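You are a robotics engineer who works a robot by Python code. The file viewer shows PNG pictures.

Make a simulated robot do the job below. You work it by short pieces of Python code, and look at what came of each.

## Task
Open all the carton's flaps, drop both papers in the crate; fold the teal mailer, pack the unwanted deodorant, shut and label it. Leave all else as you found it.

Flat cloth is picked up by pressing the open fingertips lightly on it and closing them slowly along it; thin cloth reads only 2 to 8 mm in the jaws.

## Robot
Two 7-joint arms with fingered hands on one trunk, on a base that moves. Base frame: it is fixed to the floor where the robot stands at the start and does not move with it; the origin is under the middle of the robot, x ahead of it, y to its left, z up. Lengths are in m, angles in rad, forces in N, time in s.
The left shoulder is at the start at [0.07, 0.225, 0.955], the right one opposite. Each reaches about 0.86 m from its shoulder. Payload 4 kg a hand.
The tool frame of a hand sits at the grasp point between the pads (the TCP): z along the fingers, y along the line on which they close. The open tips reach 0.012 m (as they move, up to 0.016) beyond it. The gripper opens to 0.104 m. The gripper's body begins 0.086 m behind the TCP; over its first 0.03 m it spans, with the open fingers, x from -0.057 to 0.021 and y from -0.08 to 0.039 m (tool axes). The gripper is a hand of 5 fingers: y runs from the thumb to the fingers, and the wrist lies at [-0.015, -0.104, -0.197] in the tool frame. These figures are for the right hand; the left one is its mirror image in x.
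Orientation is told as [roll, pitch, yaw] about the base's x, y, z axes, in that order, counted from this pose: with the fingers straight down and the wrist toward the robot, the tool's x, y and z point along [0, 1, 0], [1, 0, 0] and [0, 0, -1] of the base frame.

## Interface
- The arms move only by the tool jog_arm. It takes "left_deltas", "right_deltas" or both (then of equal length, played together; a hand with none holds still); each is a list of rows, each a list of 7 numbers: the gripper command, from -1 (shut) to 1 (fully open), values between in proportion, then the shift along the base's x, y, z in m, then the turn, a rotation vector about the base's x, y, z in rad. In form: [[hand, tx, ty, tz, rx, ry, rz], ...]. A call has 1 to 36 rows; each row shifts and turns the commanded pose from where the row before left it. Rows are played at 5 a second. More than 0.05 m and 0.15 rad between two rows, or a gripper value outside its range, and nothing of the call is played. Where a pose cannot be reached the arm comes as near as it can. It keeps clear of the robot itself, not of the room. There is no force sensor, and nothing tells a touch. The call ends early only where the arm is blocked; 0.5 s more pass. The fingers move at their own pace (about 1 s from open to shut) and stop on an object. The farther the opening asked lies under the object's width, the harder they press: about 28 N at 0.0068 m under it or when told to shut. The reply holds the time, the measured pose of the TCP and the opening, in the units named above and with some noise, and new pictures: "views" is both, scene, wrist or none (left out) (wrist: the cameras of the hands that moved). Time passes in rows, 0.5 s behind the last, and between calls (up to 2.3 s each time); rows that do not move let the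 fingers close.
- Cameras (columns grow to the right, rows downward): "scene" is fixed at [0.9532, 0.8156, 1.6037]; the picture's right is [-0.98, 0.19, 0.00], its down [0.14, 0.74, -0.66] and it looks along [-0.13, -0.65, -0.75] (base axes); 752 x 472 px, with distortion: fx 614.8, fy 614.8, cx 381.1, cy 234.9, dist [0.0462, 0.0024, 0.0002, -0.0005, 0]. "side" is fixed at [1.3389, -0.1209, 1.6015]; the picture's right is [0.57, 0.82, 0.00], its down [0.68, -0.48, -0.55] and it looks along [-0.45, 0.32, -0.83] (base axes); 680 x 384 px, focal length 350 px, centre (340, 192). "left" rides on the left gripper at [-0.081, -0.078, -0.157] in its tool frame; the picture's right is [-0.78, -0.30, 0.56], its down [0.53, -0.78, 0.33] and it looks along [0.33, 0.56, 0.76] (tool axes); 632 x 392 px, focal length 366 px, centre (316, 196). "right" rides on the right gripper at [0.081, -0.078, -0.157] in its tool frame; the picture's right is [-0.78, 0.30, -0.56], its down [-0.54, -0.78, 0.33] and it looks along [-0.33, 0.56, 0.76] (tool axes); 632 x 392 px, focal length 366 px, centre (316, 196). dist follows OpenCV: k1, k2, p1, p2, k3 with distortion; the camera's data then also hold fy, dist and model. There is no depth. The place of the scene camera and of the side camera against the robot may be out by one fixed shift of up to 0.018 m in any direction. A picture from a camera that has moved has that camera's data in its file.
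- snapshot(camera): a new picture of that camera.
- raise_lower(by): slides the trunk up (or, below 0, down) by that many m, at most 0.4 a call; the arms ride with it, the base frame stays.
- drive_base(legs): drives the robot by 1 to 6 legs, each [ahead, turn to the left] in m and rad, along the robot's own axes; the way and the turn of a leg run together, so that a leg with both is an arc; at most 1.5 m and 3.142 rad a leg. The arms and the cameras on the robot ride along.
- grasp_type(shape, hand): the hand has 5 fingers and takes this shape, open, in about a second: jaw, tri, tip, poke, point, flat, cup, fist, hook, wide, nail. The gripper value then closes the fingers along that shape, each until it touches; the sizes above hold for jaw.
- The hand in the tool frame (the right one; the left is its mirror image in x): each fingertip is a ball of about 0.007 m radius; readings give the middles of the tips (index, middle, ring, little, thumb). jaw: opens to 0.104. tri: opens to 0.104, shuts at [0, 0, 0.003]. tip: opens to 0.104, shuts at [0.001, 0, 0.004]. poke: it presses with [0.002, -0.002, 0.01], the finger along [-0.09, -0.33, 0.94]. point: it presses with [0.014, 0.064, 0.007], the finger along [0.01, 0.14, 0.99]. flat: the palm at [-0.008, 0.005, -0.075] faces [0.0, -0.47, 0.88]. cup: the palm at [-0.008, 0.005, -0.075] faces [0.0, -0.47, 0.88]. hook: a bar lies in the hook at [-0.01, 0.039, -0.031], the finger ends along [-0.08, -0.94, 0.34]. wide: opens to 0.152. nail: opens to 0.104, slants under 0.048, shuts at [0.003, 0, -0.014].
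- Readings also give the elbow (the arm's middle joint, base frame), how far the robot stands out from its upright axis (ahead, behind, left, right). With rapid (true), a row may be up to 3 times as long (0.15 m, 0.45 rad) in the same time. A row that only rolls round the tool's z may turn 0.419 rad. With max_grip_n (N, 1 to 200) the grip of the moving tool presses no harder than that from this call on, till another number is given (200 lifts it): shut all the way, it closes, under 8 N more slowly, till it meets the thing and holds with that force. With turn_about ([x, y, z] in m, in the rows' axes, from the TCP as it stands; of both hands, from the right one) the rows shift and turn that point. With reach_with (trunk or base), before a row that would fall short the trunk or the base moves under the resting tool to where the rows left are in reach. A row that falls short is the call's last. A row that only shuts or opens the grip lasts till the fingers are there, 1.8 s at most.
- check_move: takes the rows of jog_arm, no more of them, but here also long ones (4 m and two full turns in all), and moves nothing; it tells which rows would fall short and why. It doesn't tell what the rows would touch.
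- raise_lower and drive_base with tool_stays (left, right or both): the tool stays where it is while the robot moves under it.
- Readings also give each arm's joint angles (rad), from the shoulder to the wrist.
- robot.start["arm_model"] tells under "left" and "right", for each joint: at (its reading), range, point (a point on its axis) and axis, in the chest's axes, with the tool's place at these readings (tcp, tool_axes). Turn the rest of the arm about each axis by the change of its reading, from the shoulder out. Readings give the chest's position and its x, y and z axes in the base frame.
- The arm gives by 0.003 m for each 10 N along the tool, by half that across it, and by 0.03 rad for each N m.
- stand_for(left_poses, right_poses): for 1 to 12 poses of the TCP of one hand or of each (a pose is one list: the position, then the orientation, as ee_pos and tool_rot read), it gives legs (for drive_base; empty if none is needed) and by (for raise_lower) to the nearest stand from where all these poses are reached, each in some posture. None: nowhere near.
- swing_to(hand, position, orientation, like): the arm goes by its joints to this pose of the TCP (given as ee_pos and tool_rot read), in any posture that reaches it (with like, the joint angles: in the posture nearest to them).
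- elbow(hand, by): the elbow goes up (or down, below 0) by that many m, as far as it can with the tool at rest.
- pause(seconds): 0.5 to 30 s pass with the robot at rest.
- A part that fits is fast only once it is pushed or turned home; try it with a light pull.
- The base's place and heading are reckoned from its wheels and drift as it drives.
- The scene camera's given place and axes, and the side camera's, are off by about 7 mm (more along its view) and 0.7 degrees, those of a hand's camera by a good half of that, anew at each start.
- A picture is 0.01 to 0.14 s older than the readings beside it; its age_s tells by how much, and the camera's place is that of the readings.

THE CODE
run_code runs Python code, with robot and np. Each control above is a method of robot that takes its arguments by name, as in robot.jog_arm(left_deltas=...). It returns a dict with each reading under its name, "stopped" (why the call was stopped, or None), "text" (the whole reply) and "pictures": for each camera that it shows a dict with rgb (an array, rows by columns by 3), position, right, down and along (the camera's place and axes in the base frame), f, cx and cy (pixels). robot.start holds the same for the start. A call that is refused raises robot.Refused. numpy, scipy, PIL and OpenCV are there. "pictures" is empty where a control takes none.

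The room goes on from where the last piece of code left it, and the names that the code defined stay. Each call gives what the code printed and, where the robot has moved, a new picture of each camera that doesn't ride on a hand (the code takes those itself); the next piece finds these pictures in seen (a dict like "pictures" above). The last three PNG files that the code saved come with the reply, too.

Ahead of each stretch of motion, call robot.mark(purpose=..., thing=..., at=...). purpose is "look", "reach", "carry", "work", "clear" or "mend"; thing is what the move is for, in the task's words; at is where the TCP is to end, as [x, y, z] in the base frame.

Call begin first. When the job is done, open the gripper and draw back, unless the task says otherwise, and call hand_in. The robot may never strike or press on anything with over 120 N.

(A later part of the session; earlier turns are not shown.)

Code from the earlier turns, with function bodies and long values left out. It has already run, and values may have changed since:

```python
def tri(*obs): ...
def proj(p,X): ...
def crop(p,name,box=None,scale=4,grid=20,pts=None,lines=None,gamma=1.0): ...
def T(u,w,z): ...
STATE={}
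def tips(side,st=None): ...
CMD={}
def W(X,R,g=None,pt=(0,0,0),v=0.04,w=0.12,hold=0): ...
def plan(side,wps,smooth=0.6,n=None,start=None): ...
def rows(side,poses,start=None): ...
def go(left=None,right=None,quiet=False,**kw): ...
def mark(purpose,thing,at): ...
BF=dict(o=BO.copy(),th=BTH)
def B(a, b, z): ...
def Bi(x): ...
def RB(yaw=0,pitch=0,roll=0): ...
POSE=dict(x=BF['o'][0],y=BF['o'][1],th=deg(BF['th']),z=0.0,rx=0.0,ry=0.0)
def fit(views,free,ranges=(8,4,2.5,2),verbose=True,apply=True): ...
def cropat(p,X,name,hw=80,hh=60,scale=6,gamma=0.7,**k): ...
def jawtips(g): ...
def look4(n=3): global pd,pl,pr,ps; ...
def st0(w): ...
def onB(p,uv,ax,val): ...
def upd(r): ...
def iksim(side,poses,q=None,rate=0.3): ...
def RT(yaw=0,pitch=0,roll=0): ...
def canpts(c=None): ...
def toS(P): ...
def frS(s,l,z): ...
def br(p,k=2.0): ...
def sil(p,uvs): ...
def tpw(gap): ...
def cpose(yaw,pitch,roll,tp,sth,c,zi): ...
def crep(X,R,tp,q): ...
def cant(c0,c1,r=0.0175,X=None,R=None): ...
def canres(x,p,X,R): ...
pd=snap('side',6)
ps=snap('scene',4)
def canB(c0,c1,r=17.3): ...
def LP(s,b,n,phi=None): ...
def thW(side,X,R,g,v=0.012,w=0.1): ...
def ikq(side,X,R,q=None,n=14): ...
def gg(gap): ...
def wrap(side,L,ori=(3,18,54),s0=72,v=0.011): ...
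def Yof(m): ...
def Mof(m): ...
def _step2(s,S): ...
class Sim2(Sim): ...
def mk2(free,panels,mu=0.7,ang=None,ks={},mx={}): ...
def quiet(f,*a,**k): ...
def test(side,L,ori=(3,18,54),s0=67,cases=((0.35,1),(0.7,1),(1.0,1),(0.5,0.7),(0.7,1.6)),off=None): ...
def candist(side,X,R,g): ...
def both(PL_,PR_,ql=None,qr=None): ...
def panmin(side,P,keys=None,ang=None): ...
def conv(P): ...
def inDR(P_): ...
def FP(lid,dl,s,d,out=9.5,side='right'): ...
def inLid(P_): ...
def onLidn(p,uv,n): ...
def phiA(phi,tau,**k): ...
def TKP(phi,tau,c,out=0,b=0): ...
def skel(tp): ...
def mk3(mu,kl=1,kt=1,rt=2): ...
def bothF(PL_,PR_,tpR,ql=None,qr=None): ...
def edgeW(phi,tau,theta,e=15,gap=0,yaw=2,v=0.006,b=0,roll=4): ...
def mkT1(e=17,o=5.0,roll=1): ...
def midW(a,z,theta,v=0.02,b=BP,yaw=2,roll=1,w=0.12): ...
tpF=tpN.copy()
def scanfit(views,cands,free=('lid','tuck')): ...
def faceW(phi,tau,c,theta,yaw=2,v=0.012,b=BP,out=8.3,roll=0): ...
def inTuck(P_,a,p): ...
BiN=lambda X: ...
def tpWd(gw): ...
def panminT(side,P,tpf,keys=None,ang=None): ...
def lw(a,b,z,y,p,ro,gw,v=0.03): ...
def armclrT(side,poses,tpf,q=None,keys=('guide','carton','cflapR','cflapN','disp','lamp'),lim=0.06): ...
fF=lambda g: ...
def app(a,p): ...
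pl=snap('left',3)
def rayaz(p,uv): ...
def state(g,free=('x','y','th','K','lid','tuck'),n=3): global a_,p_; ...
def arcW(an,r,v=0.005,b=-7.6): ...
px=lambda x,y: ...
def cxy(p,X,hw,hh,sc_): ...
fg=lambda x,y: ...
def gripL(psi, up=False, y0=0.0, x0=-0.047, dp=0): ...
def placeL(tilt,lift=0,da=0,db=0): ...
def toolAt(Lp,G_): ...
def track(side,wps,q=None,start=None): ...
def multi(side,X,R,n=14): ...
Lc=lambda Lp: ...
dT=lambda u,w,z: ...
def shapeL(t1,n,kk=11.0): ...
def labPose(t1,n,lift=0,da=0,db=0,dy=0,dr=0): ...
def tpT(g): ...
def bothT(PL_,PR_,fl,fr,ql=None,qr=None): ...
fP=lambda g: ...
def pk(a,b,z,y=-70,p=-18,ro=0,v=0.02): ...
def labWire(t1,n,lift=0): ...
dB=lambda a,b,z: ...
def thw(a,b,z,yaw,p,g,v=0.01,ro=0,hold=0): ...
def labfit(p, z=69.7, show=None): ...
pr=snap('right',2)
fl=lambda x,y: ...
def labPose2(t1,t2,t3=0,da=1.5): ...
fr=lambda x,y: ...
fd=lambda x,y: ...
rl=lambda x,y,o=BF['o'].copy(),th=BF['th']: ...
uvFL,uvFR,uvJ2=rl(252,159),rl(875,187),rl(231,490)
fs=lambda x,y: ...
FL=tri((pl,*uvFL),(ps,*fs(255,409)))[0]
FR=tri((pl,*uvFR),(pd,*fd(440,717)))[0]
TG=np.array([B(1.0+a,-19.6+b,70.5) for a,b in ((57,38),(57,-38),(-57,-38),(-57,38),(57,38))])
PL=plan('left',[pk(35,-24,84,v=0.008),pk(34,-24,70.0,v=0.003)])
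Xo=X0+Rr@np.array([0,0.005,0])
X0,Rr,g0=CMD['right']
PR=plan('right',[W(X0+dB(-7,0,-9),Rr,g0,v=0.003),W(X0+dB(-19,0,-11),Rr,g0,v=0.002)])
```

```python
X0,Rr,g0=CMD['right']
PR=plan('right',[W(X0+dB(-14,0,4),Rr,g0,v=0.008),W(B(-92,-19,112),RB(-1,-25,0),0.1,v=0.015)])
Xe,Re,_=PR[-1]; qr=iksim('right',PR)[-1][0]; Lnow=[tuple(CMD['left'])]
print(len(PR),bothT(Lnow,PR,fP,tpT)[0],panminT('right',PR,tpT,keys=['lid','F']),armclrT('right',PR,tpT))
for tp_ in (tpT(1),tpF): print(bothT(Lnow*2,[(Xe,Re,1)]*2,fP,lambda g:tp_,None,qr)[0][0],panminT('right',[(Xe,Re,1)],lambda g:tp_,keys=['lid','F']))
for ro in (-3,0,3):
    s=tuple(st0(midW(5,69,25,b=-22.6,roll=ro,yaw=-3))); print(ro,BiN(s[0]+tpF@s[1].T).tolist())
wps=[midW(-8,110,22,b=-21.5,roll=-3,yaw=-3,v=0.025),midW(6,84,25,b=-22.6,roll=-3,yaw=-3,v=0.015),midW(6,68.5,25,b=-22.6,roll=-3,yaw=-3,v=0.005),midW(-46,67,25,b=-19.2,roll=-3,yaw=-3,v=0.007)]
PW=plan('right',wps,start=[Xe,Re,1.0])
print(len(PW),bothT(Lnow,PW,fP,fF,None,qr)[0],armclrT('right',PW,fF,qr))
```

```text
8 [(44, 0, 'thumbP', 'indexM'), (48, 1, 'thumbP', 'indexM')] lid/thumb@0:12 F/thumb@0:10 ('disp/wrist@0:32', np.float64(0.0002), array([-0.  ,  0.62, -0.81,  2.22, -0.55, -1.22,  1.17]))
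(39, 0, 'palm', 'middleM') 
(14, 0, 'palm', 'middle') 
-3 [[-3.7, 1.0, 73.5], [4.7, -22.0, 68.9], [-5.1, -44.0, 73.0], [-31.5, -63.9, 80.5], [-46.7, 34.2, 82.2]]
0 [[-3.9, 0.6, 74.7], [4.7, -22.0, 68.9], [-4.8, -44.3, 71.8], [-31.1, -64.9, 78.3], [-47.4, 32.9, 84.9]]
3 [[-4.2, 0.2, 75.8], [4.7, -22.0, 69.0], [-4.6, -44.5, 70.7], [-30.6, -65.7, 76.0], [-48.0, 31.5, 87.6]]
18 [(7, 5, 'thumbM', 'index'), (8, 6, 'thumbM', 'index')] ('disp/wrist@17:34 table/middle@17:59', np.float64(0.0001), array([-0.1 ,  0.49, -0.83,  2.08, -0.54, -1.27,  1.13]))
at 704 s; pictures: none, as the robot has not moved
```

```python
PR=plan('right',[W(X0+dB(-14,0,4),Rr,g0,v=0.008),W(B(-104,-19,104),RB(-2,-22,0),0.0,v=0.015)])
Xe,Re,_=PR[-1]; qr=iksim('right',PR)[-1][0]
print(panminT('right',PR,tpT,keys=['lid','F']),armclrT('right',PR,tpT))
for tp_ in (tpT(1),tpF): print(bothT(Lnow*2,[(Xe,Re,1)]*2,fP,lambda g:tp_,None,qr)[0][0],panminT('right',[(Xe,Re,1)],lambda g:tp_,keys=['lid','F']),armclrT('right',[(Xe,Re,1)],lambda g:tp_,qr))
wps=[midW(-16,108,23,b=-21,roll=-2.5,yaw=-3,v=0.025),midW(0,84,25,b=-22.2,roll=-2.5,yaw=-3,v=0.012),midW(0,68.5,25,b=-22.2,roll=-2.5,yaw=-3,v=0.005),midW(-44,67,25,b=-19.3,roll=-2.5,yaw=-3,v=0.007)]
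PW=plan('right',wps,start=[Xe,Re,1.0]); c=bothT(Lnow,PW,fP,fF,None,qr)[0]
print(len(PW),c,armclrT('right',PW,fF,qr))
if c[0][0]>=10:
    mark('reach','label',PW[-1][0])
    go(right=PR)
    upd(robot.grasp_type(shape='flat',hand='right')); CMD['right'][2]=1.0
    mark('work','label',PW[-1][0])
    go(right=PW)
    print(BiN(tips('right')).tolist(),Bi(tips('left')[0]).round(1))
    look4(3)
    crop(br(pr,1.4),'s1.png',None,2,0,lines=[TG])
    crop(br(pl,1.4),'s2.png',(280,100,632,392),3.5,20,lines=[TG])
```

```text
lid/thumb@0:12 F/thumb@0:10 ('disp/wrist@0:32', np.float64(0.0001), array([-0.02,  0.6 , -0.8 ,  2.23, -0.52, -1.26,  1.15]))
(50, 0, 'thumbP', 'index')  ('', np.float64(0.0001), array([-0.02,  0.6 , -0.8 ,  2.23, -0.52, -1.25,  1.15]))
(20, 0, 'palm', 'middle')  ('', np.float64(0.0001), array([-0.02,  0.6 , -0.8 ,  2.23, -0.52, -1.25,  1.15]))
17 [(13, 5, 'thumbM', 'index'), (13, 6, 'thumbM', 'index')] ('disp/wrist@16:35 table/middle@16:59', np.float64(0.0002), array([-0.1 ,  0.49, -0.83,  2.08, -0.53, -1.26,  1.13]))
right at T [0.3125 0.1738 0.8544] err mm [ 0.6 -1.5  0.4] rot err [0.002 0.002 0.003] gap 0.05 elbow [-0.08   0.004  0.962] q [-0.002, 0.621, -0.819, 2.239, -0.506, -1.264, 1.164]
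t 705.8 chest z 1.241
right at T [0.2815 0.1992 0.7784] err mm [ 2.9 -0.9  3.3] rot err [ 0.001 -0.015  0.002] gap 0.0963 elbow [-0.09   0.035  0.949] q [-0.054, 0.525, -0.871, 2.086, -0.522, -1.279, 1.175]
t 710.6 chest z 1.2423
[[-52.3, 3.5, 72.4], [-41.2, -19.8, 72.5], [-52.3, -41.2, 74.1], [-78.2, -62.2, 82.1], [-93.2, 35.4, 83.7]] [ 27.6 -16.1  77.8]
at 711 s; pictures: scene, side, s1.png, s2.png
```

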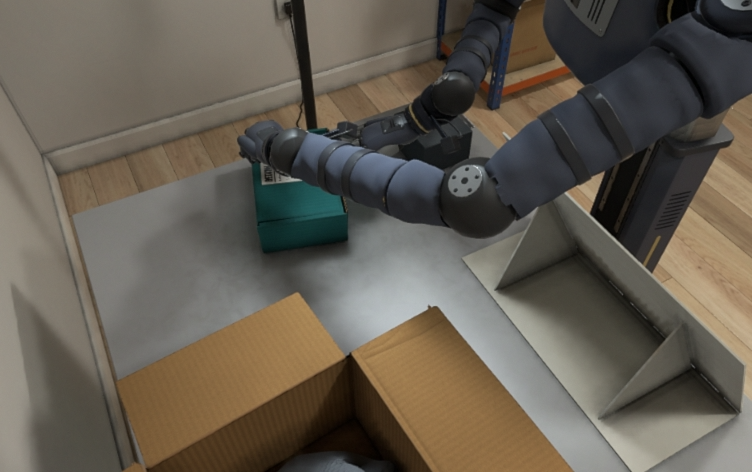

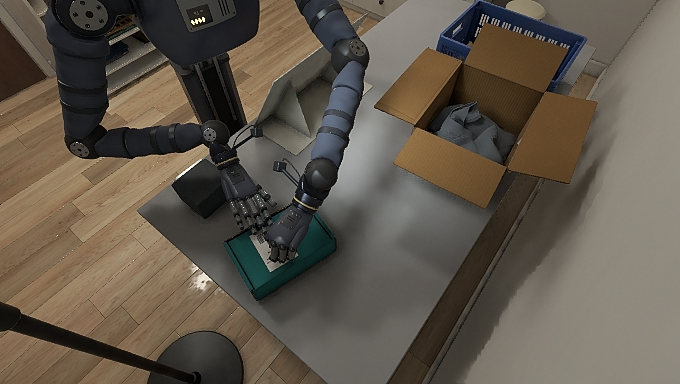

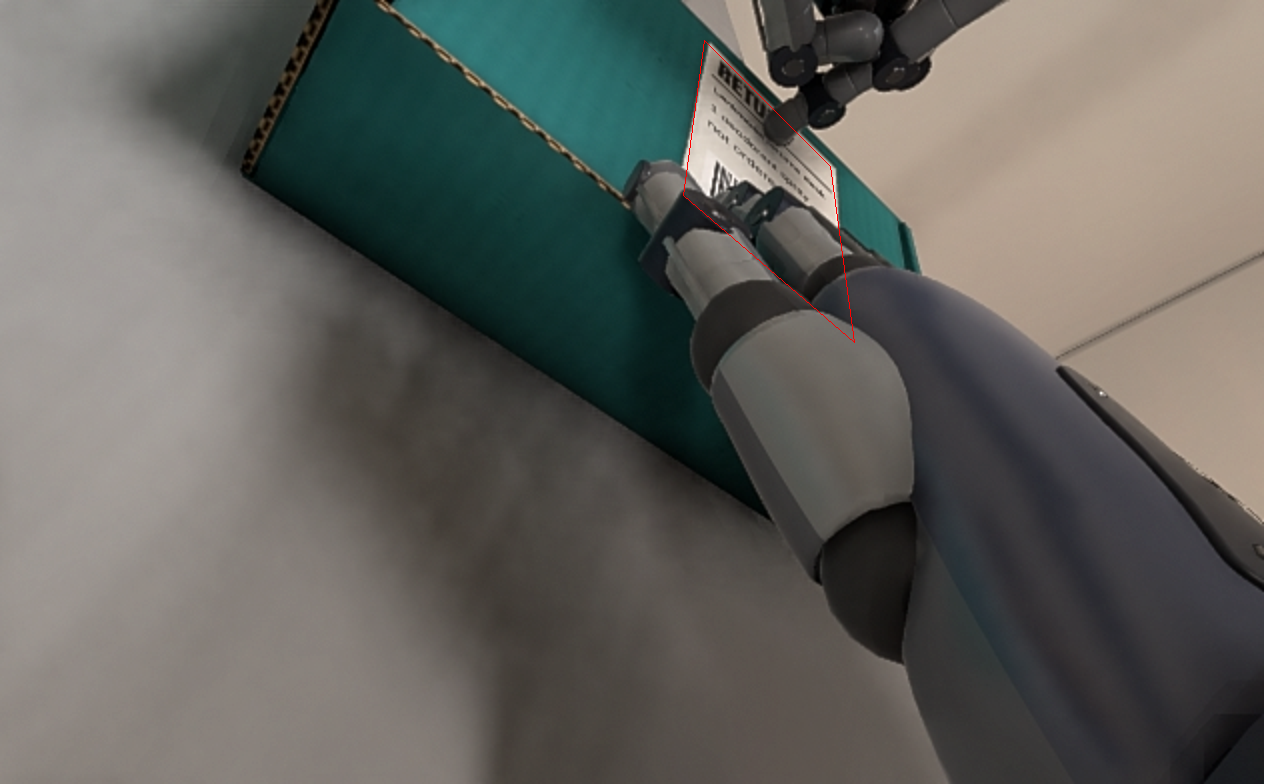

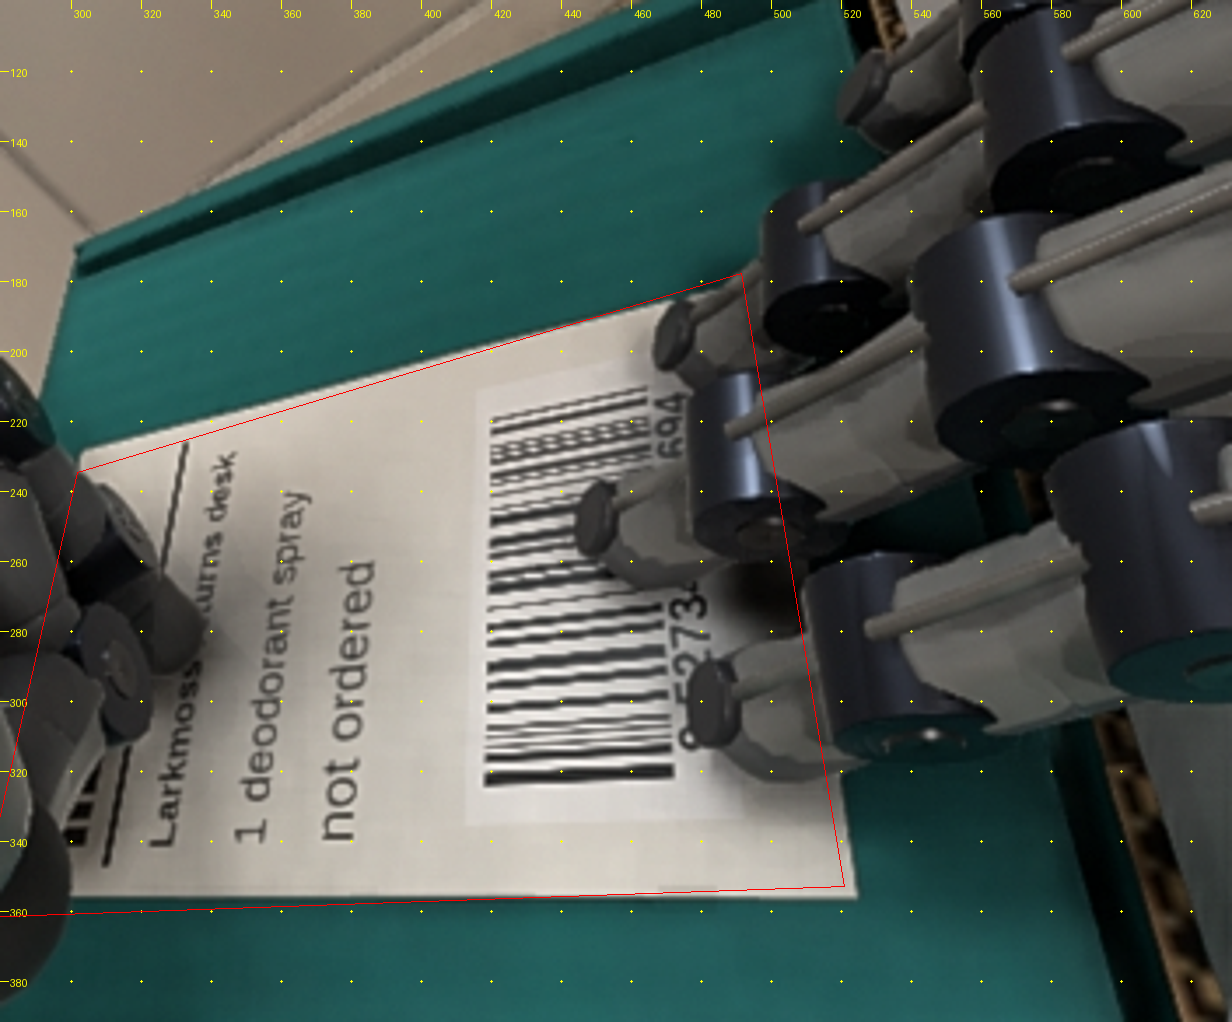

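```python
PL=plan('left',[pk(34,-23,90,v=0.008),pk(40,10,135,v=0.025)])
PR=plan('right',[midW(-46,84,25,b=-19.3,roll=-2.5,yaw=-3,v=0.008),midW(-75,135,15,b=-25,roll=0,yaw=0,v=0.025)])
print(bothT(PL,PR,fP,fF)[0],armclrT('right',PR,fF),armclrT('left',PL,fP))
mark('clear','label',PR[-1][0])
go(left=PL,right=PR)
upd(robot.pause(seconds=1.0)); look4(4)
a_,p_=fit([ps,pd,pr,pl],['x','y','th'],apply=True)
crop(br(pr,1.4),'s1.png',(0,60,420,392),3,0)
labfit(pl,z=69.3,show='s2.png')
crop(br(pl,1.4),'s3.png',None,2,0)
```

```text
[(56, 0, 'thumbM', 'index'), (56, 1, 'thumbP', 'index')] ('disp/wrist@0:36', np.float64(0.0001), array([-0.19,  0.64, -0.88,  2.26, -0.72, -1.2 ,  1.26])) ('guide/arm@0:58', np.float64(0.0002), array([ 1.14,  0.21, -1.51,  1.19,  1.68, -0.5 , -0.61]))
left at T [0.4612 0.1639 0.8883] err mm [-0.   0.9  0.1] rot err [-0.001  0.004  0.003] gap 0.0002 elbow [0.35  0.603 1.109] q [1.141, 0.215, -1.515, 1.199, 1.682, -0.497, -0.6]
right at T [0.2554 0.1976 0.8271] err mm [1.4 0.2 0.3] rot err [-0.003  0.007 -0.001] gap 0.0003 elbow [-0.128  0.006  0.975] q [-0.164, 0.653, -0.901, 2.267, -0.71, -1.227, 1.264]
t 712.5 chest z 1.2412
n {'floor': 126, 'F': 78, 'K': 144, 'FL': 10, 'KL': 20, 'L1': 95, 'lid': 78, 'FR': 11, 'KR': 5, 'R1': 94, 'L2': 34, 'R2': 38, 'tuck': 3} med res 0.46
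{'x': 0.9423, 'y': -0.0239, 'th': -0.1} centre T [0.4156 0.1631 0.    ]
at 714 s; pictures: scene, side, s1.png, s2.png, s3.png
```

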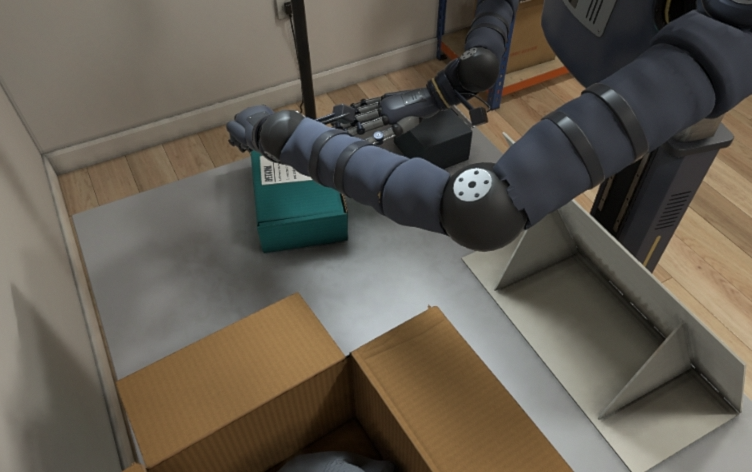

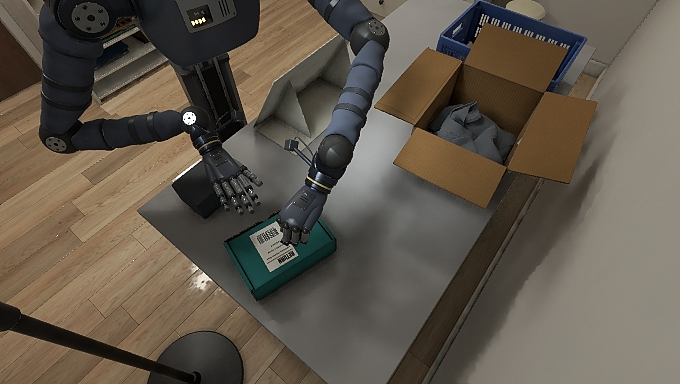

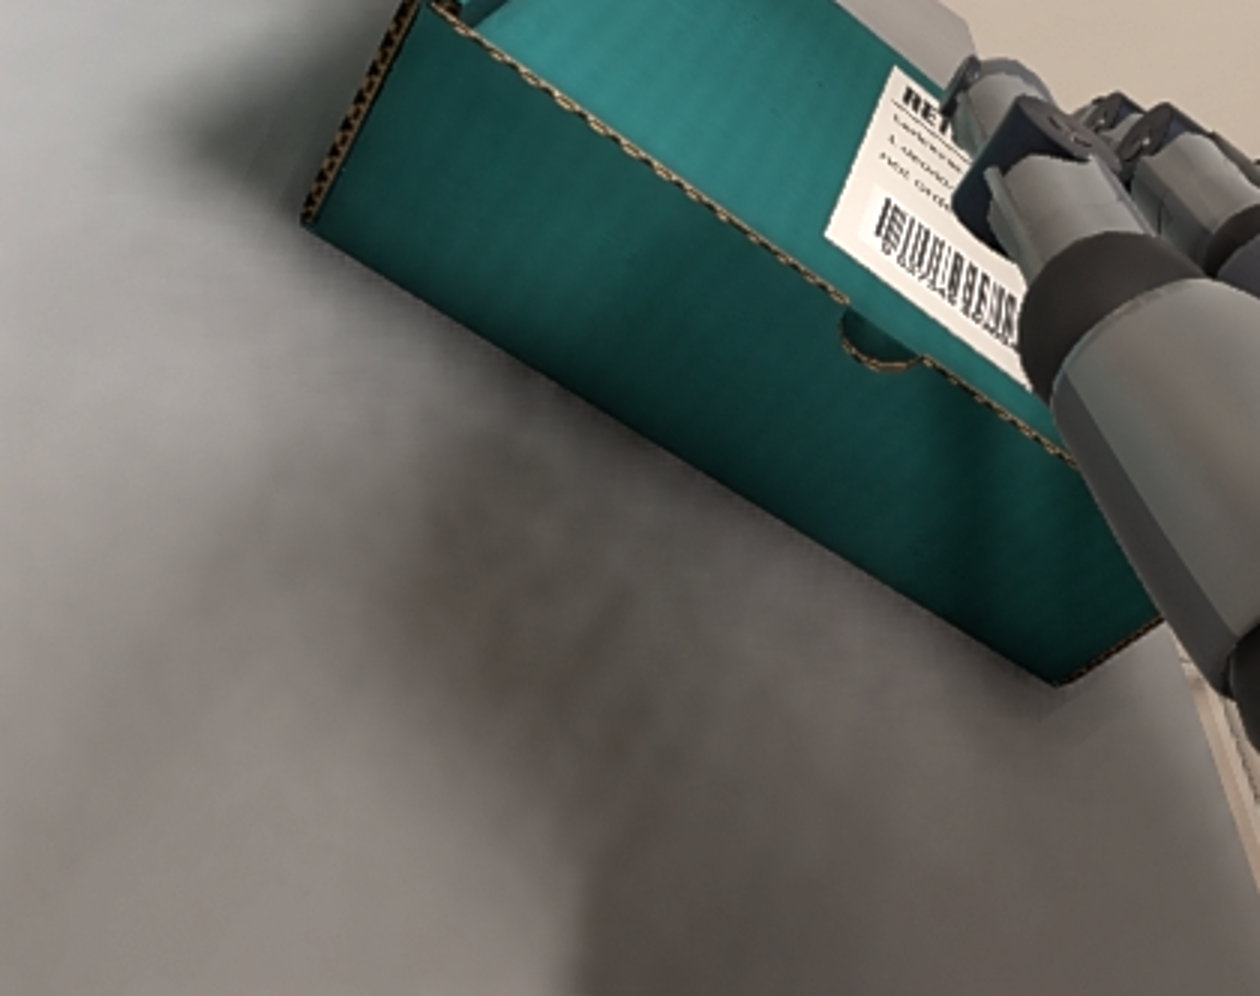

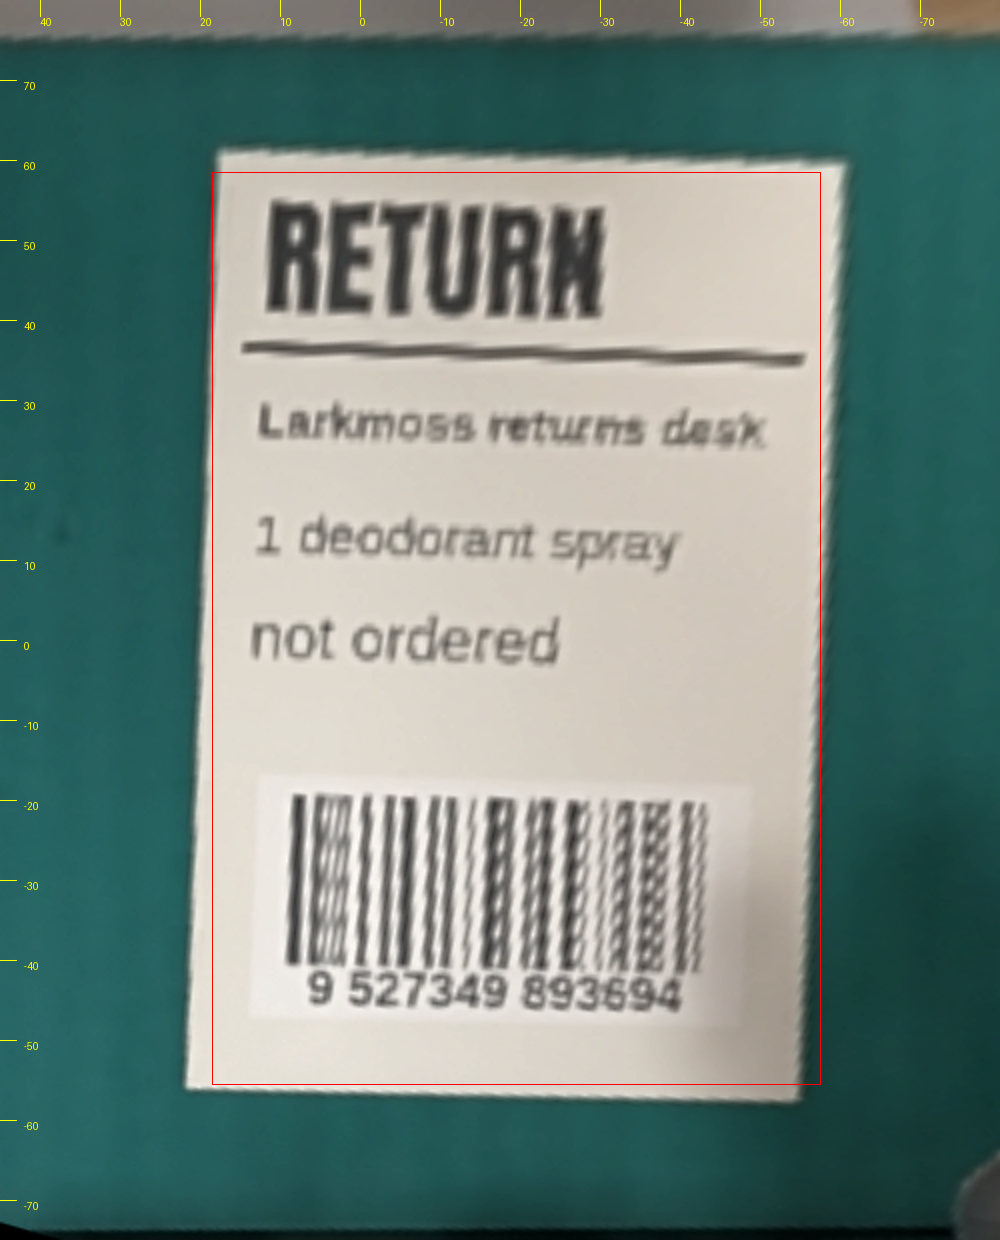

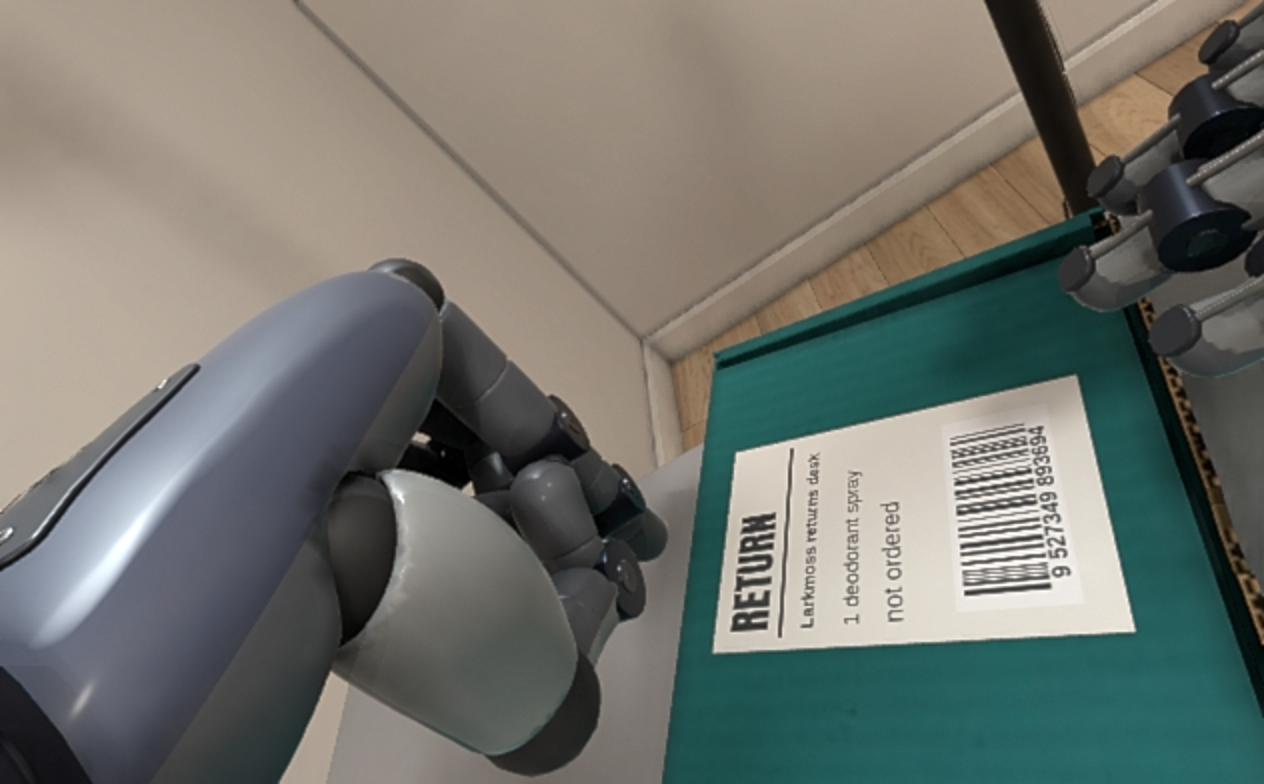

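```python
PL=plan('left',[W(T(0.42,0.26,0.97),RT(-72,-18,0),1,v=0.035),W(T(0.40,0.34,1.03),RT(-55,-20,0),1,v=0.035)])
PR=plan('right',[W(T(0.24,0.12,0.915),RT(-16,-42,0),1,v=0.03)])
print(len(PL),len(PR),bothT(PL,PR,fP,fF),armclrT('right',PR,fF),armclrT('left',PL,fP))
print(armclrT('right',PR[-1:]*3,jawtips,iksim('right',PR)[-1][0]),armclrT('left',PL[-1:]*3,jawtips,iksim('left',PL)[-1][0]))
r1=robot.check_move(left_deltas=rows('left',PL),right_deltas=rows('right',PR+[PR[-1]]*(len(PL)-len(PR)))) if len(PL)>=len(PR) else None
print(r1 and r1['text'][:300])
```

```text
10 7 ([(104, 0, 'thumbM', 'index'), (105, 1, 'indexM', 'middle')], np.float64(0.0001), np.float64(0.0002), array([ 1.15,  0.81, -1.33,  2.27,  0.61, -0.94,  0.86])) ('', np.float64(0.0002), array([-0.36,  0.99, -0.78,  2.42, -1.11, -1.14,  1.64])) ('', np.float64(0.0001), array([ 1.15,  0.81, -1.33,  2.27,  0.61, -0.94,  0.86]))
('disp/thumb@0:43', np.float64(0.0001), array([-0.36,  0.99, -0.79,  2.42, -1.11, -1.14,  1.65])) ('', np.float64(0.0), array([ 1.15,  0.81, -1.33,  2.27,  0.61, -0.94,  0.86]))
every row is in reach
left fingertips at the last pose, as now bent (base frame): [[0.875, 0.139, 1.026], [0.867, 0.161, 1.072], [0.872, 0.177, 1.079], [0.876, 0.189, 1.084], [0.86, 0.148, 1.067]]
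right fingertips at the last pose, as now bent (base frame): [[0.842, -0.103, 0.999], [0.854, -0.126, 1
at 714 s; pictures: scene, side
```

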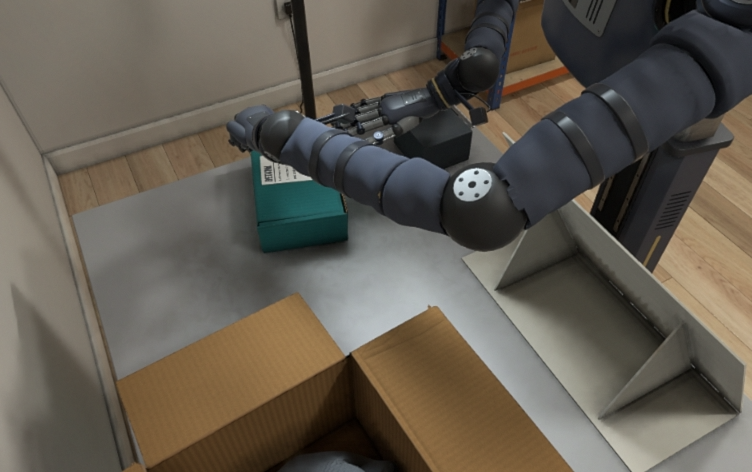

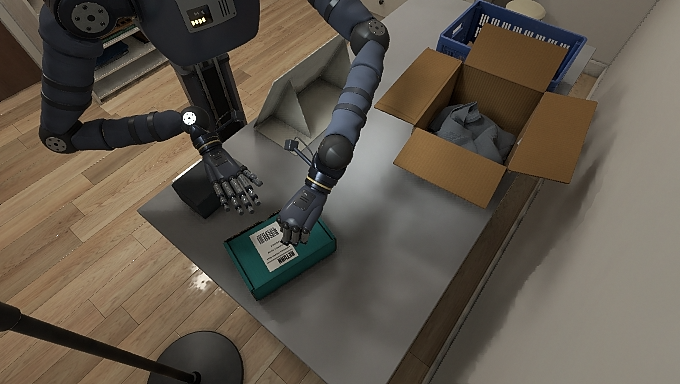

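```python
PR=plan('right',[W(T(0.245,0.11,0.935),RT(-16,-52,0),1,v=0.03)])
print(armclrT('right',PR,fF),armclrT('right',PR[-1:]*3,jawtips,iksim('right',PR)[-1][0]))
mark('clear','teal mailer',PL[-1][0])
go(left=PL,right=PR)
upd(robot.grasp_type(shape='jaw',hand='left')); upd(robot.grasp_type(shape='jaw',hand='right'))
upd(robot.pause(seconds=3.0)); print(STATE['left_finger_gap'],STATE['right_finger_gap'])
look4(4)
cropat(ps,B(0,0,60),'s1.png',80,75,7,gamma=0.8)
crop(pd,'s2.png',(360,0,620,220),4.5,0,gamma=0.8)
crop(br(pr,1.3),'s3.png',None,2,0)
```

```text
('', np.float64(0.0001), array([-0.38,  1.  , -0.79,  2.36, -1.35, -1.16,  1.8 ])) ('', np.float64(0.0), array([-0.37,  1.01, -0.8 ,  2.36, -1.34, -1.16,  1.8 ]))
left at T [0.4009 0.3411 1.0293] err mm [ 0.5  1.3 -0.7] rot err [-0.002  0.002  0.006] gap 0.0002 elbow [0.309 0.794 1.14 ] q [1.124, 0.813, -1.311, 2.262, 0.606, -0.946, 0.846]
right at T [0.2462 0.1098 0.935 ] err mm [1.2 0.1 0. ] rot err [0.    0.013 0.002] gap 0.0003 elbow [-0.168 -0.069  1.059] q [-0.384, 0.998, -0.768, 2.372, -1.321, -1.141, 1.784]
t 716.3 chest z 1.241
0.0968 0.0963
at 724 s; pictures: scene, side, s1.png, s2.png, s3.png
```

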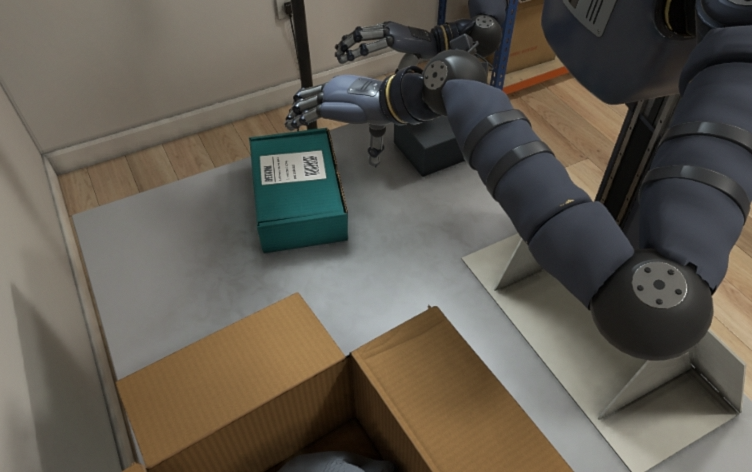

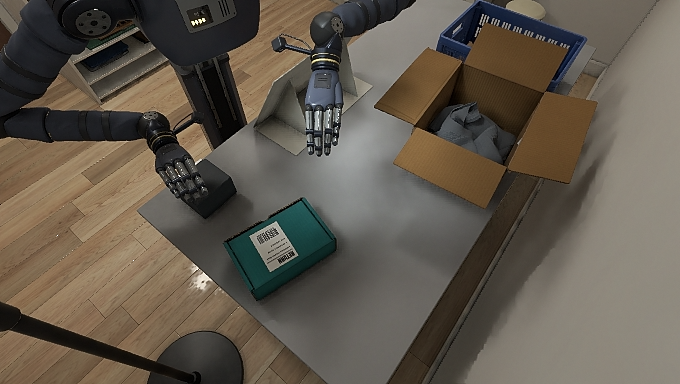

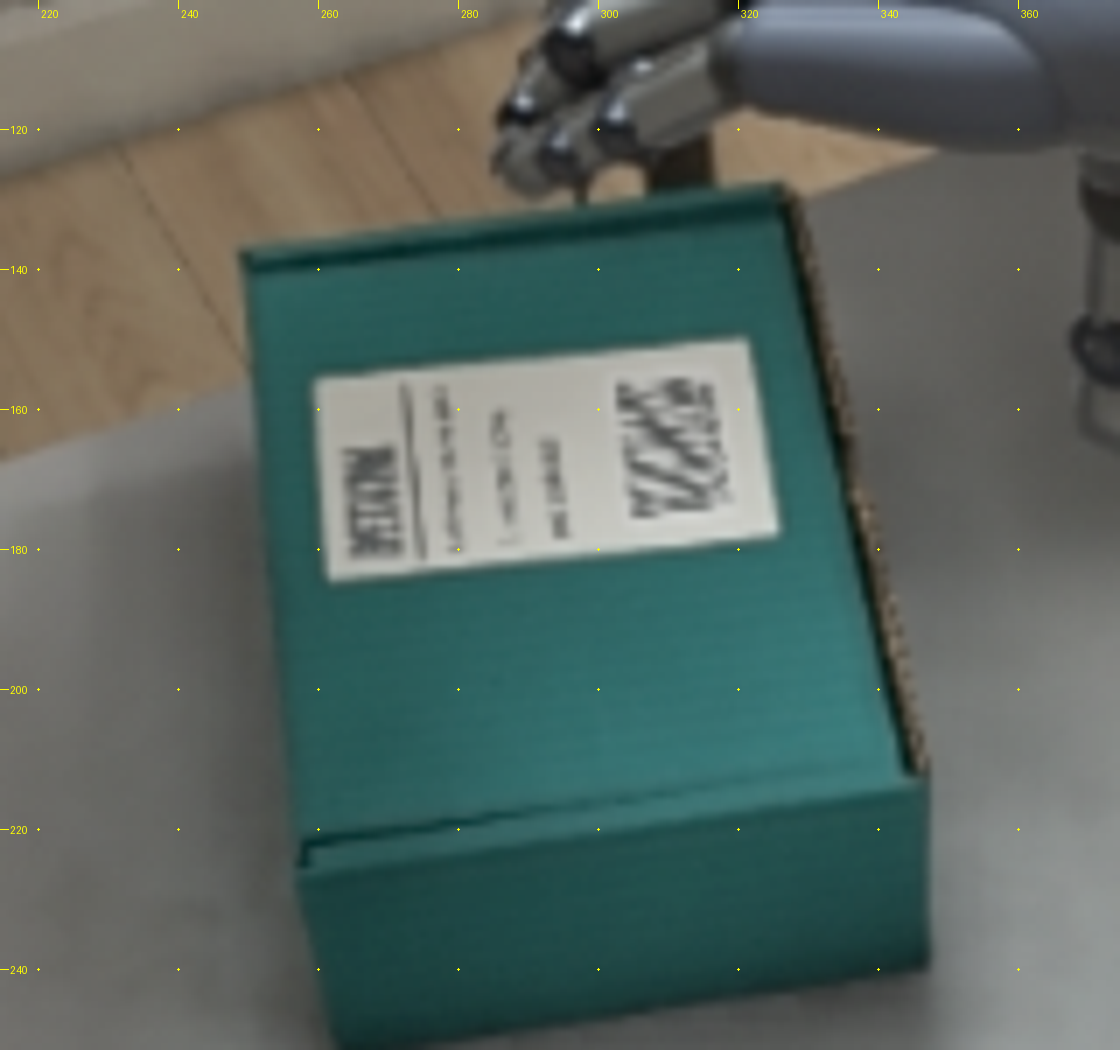

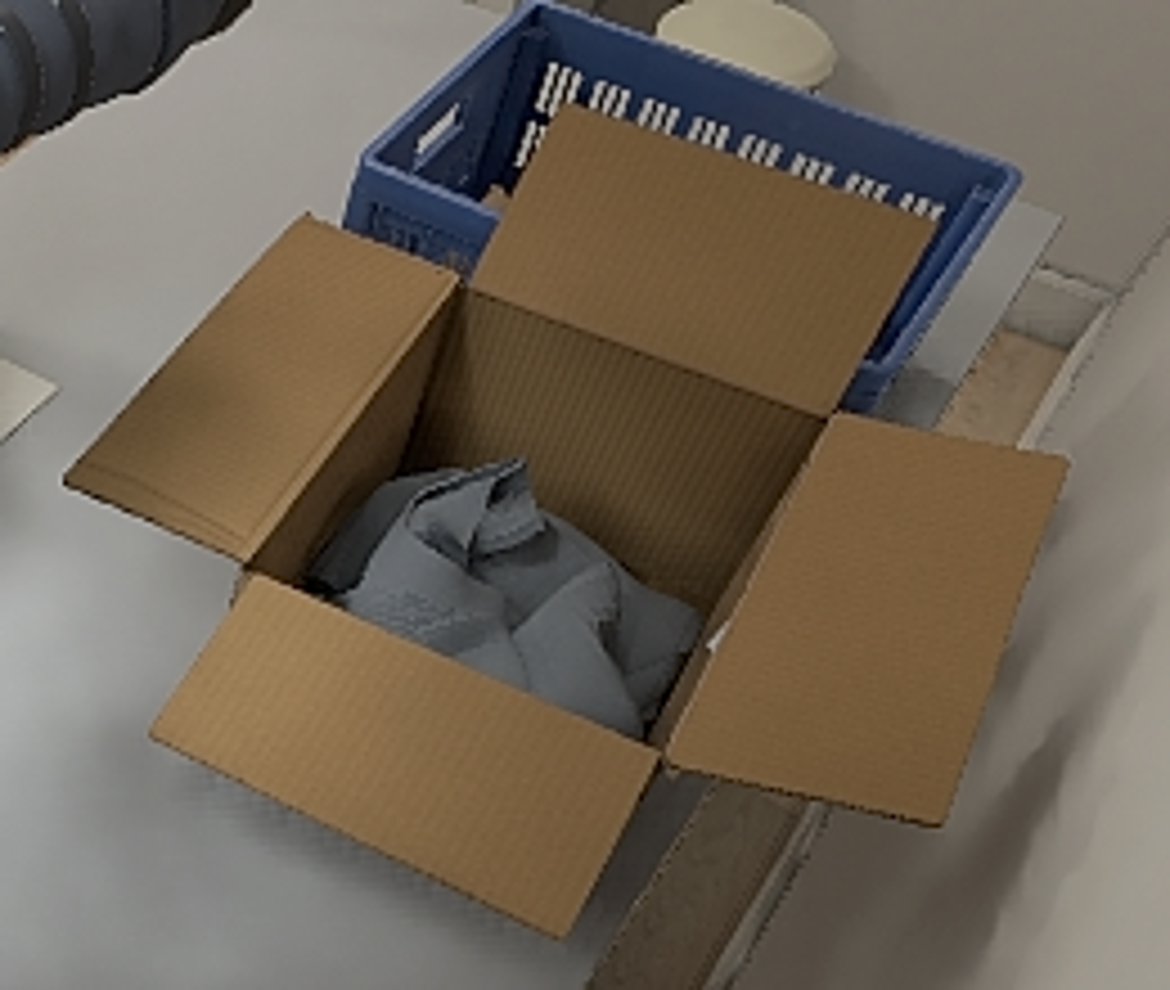

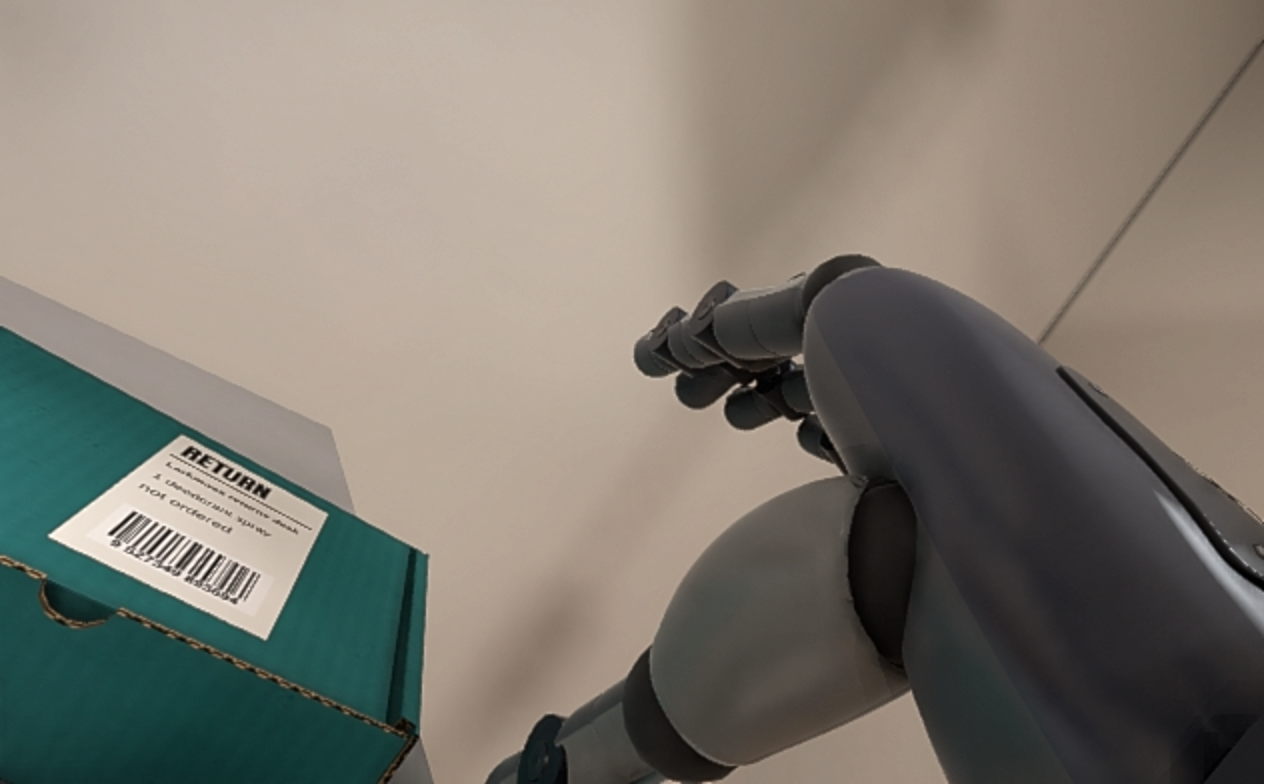

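Request:
hand_in()

```text
Handed in.
```

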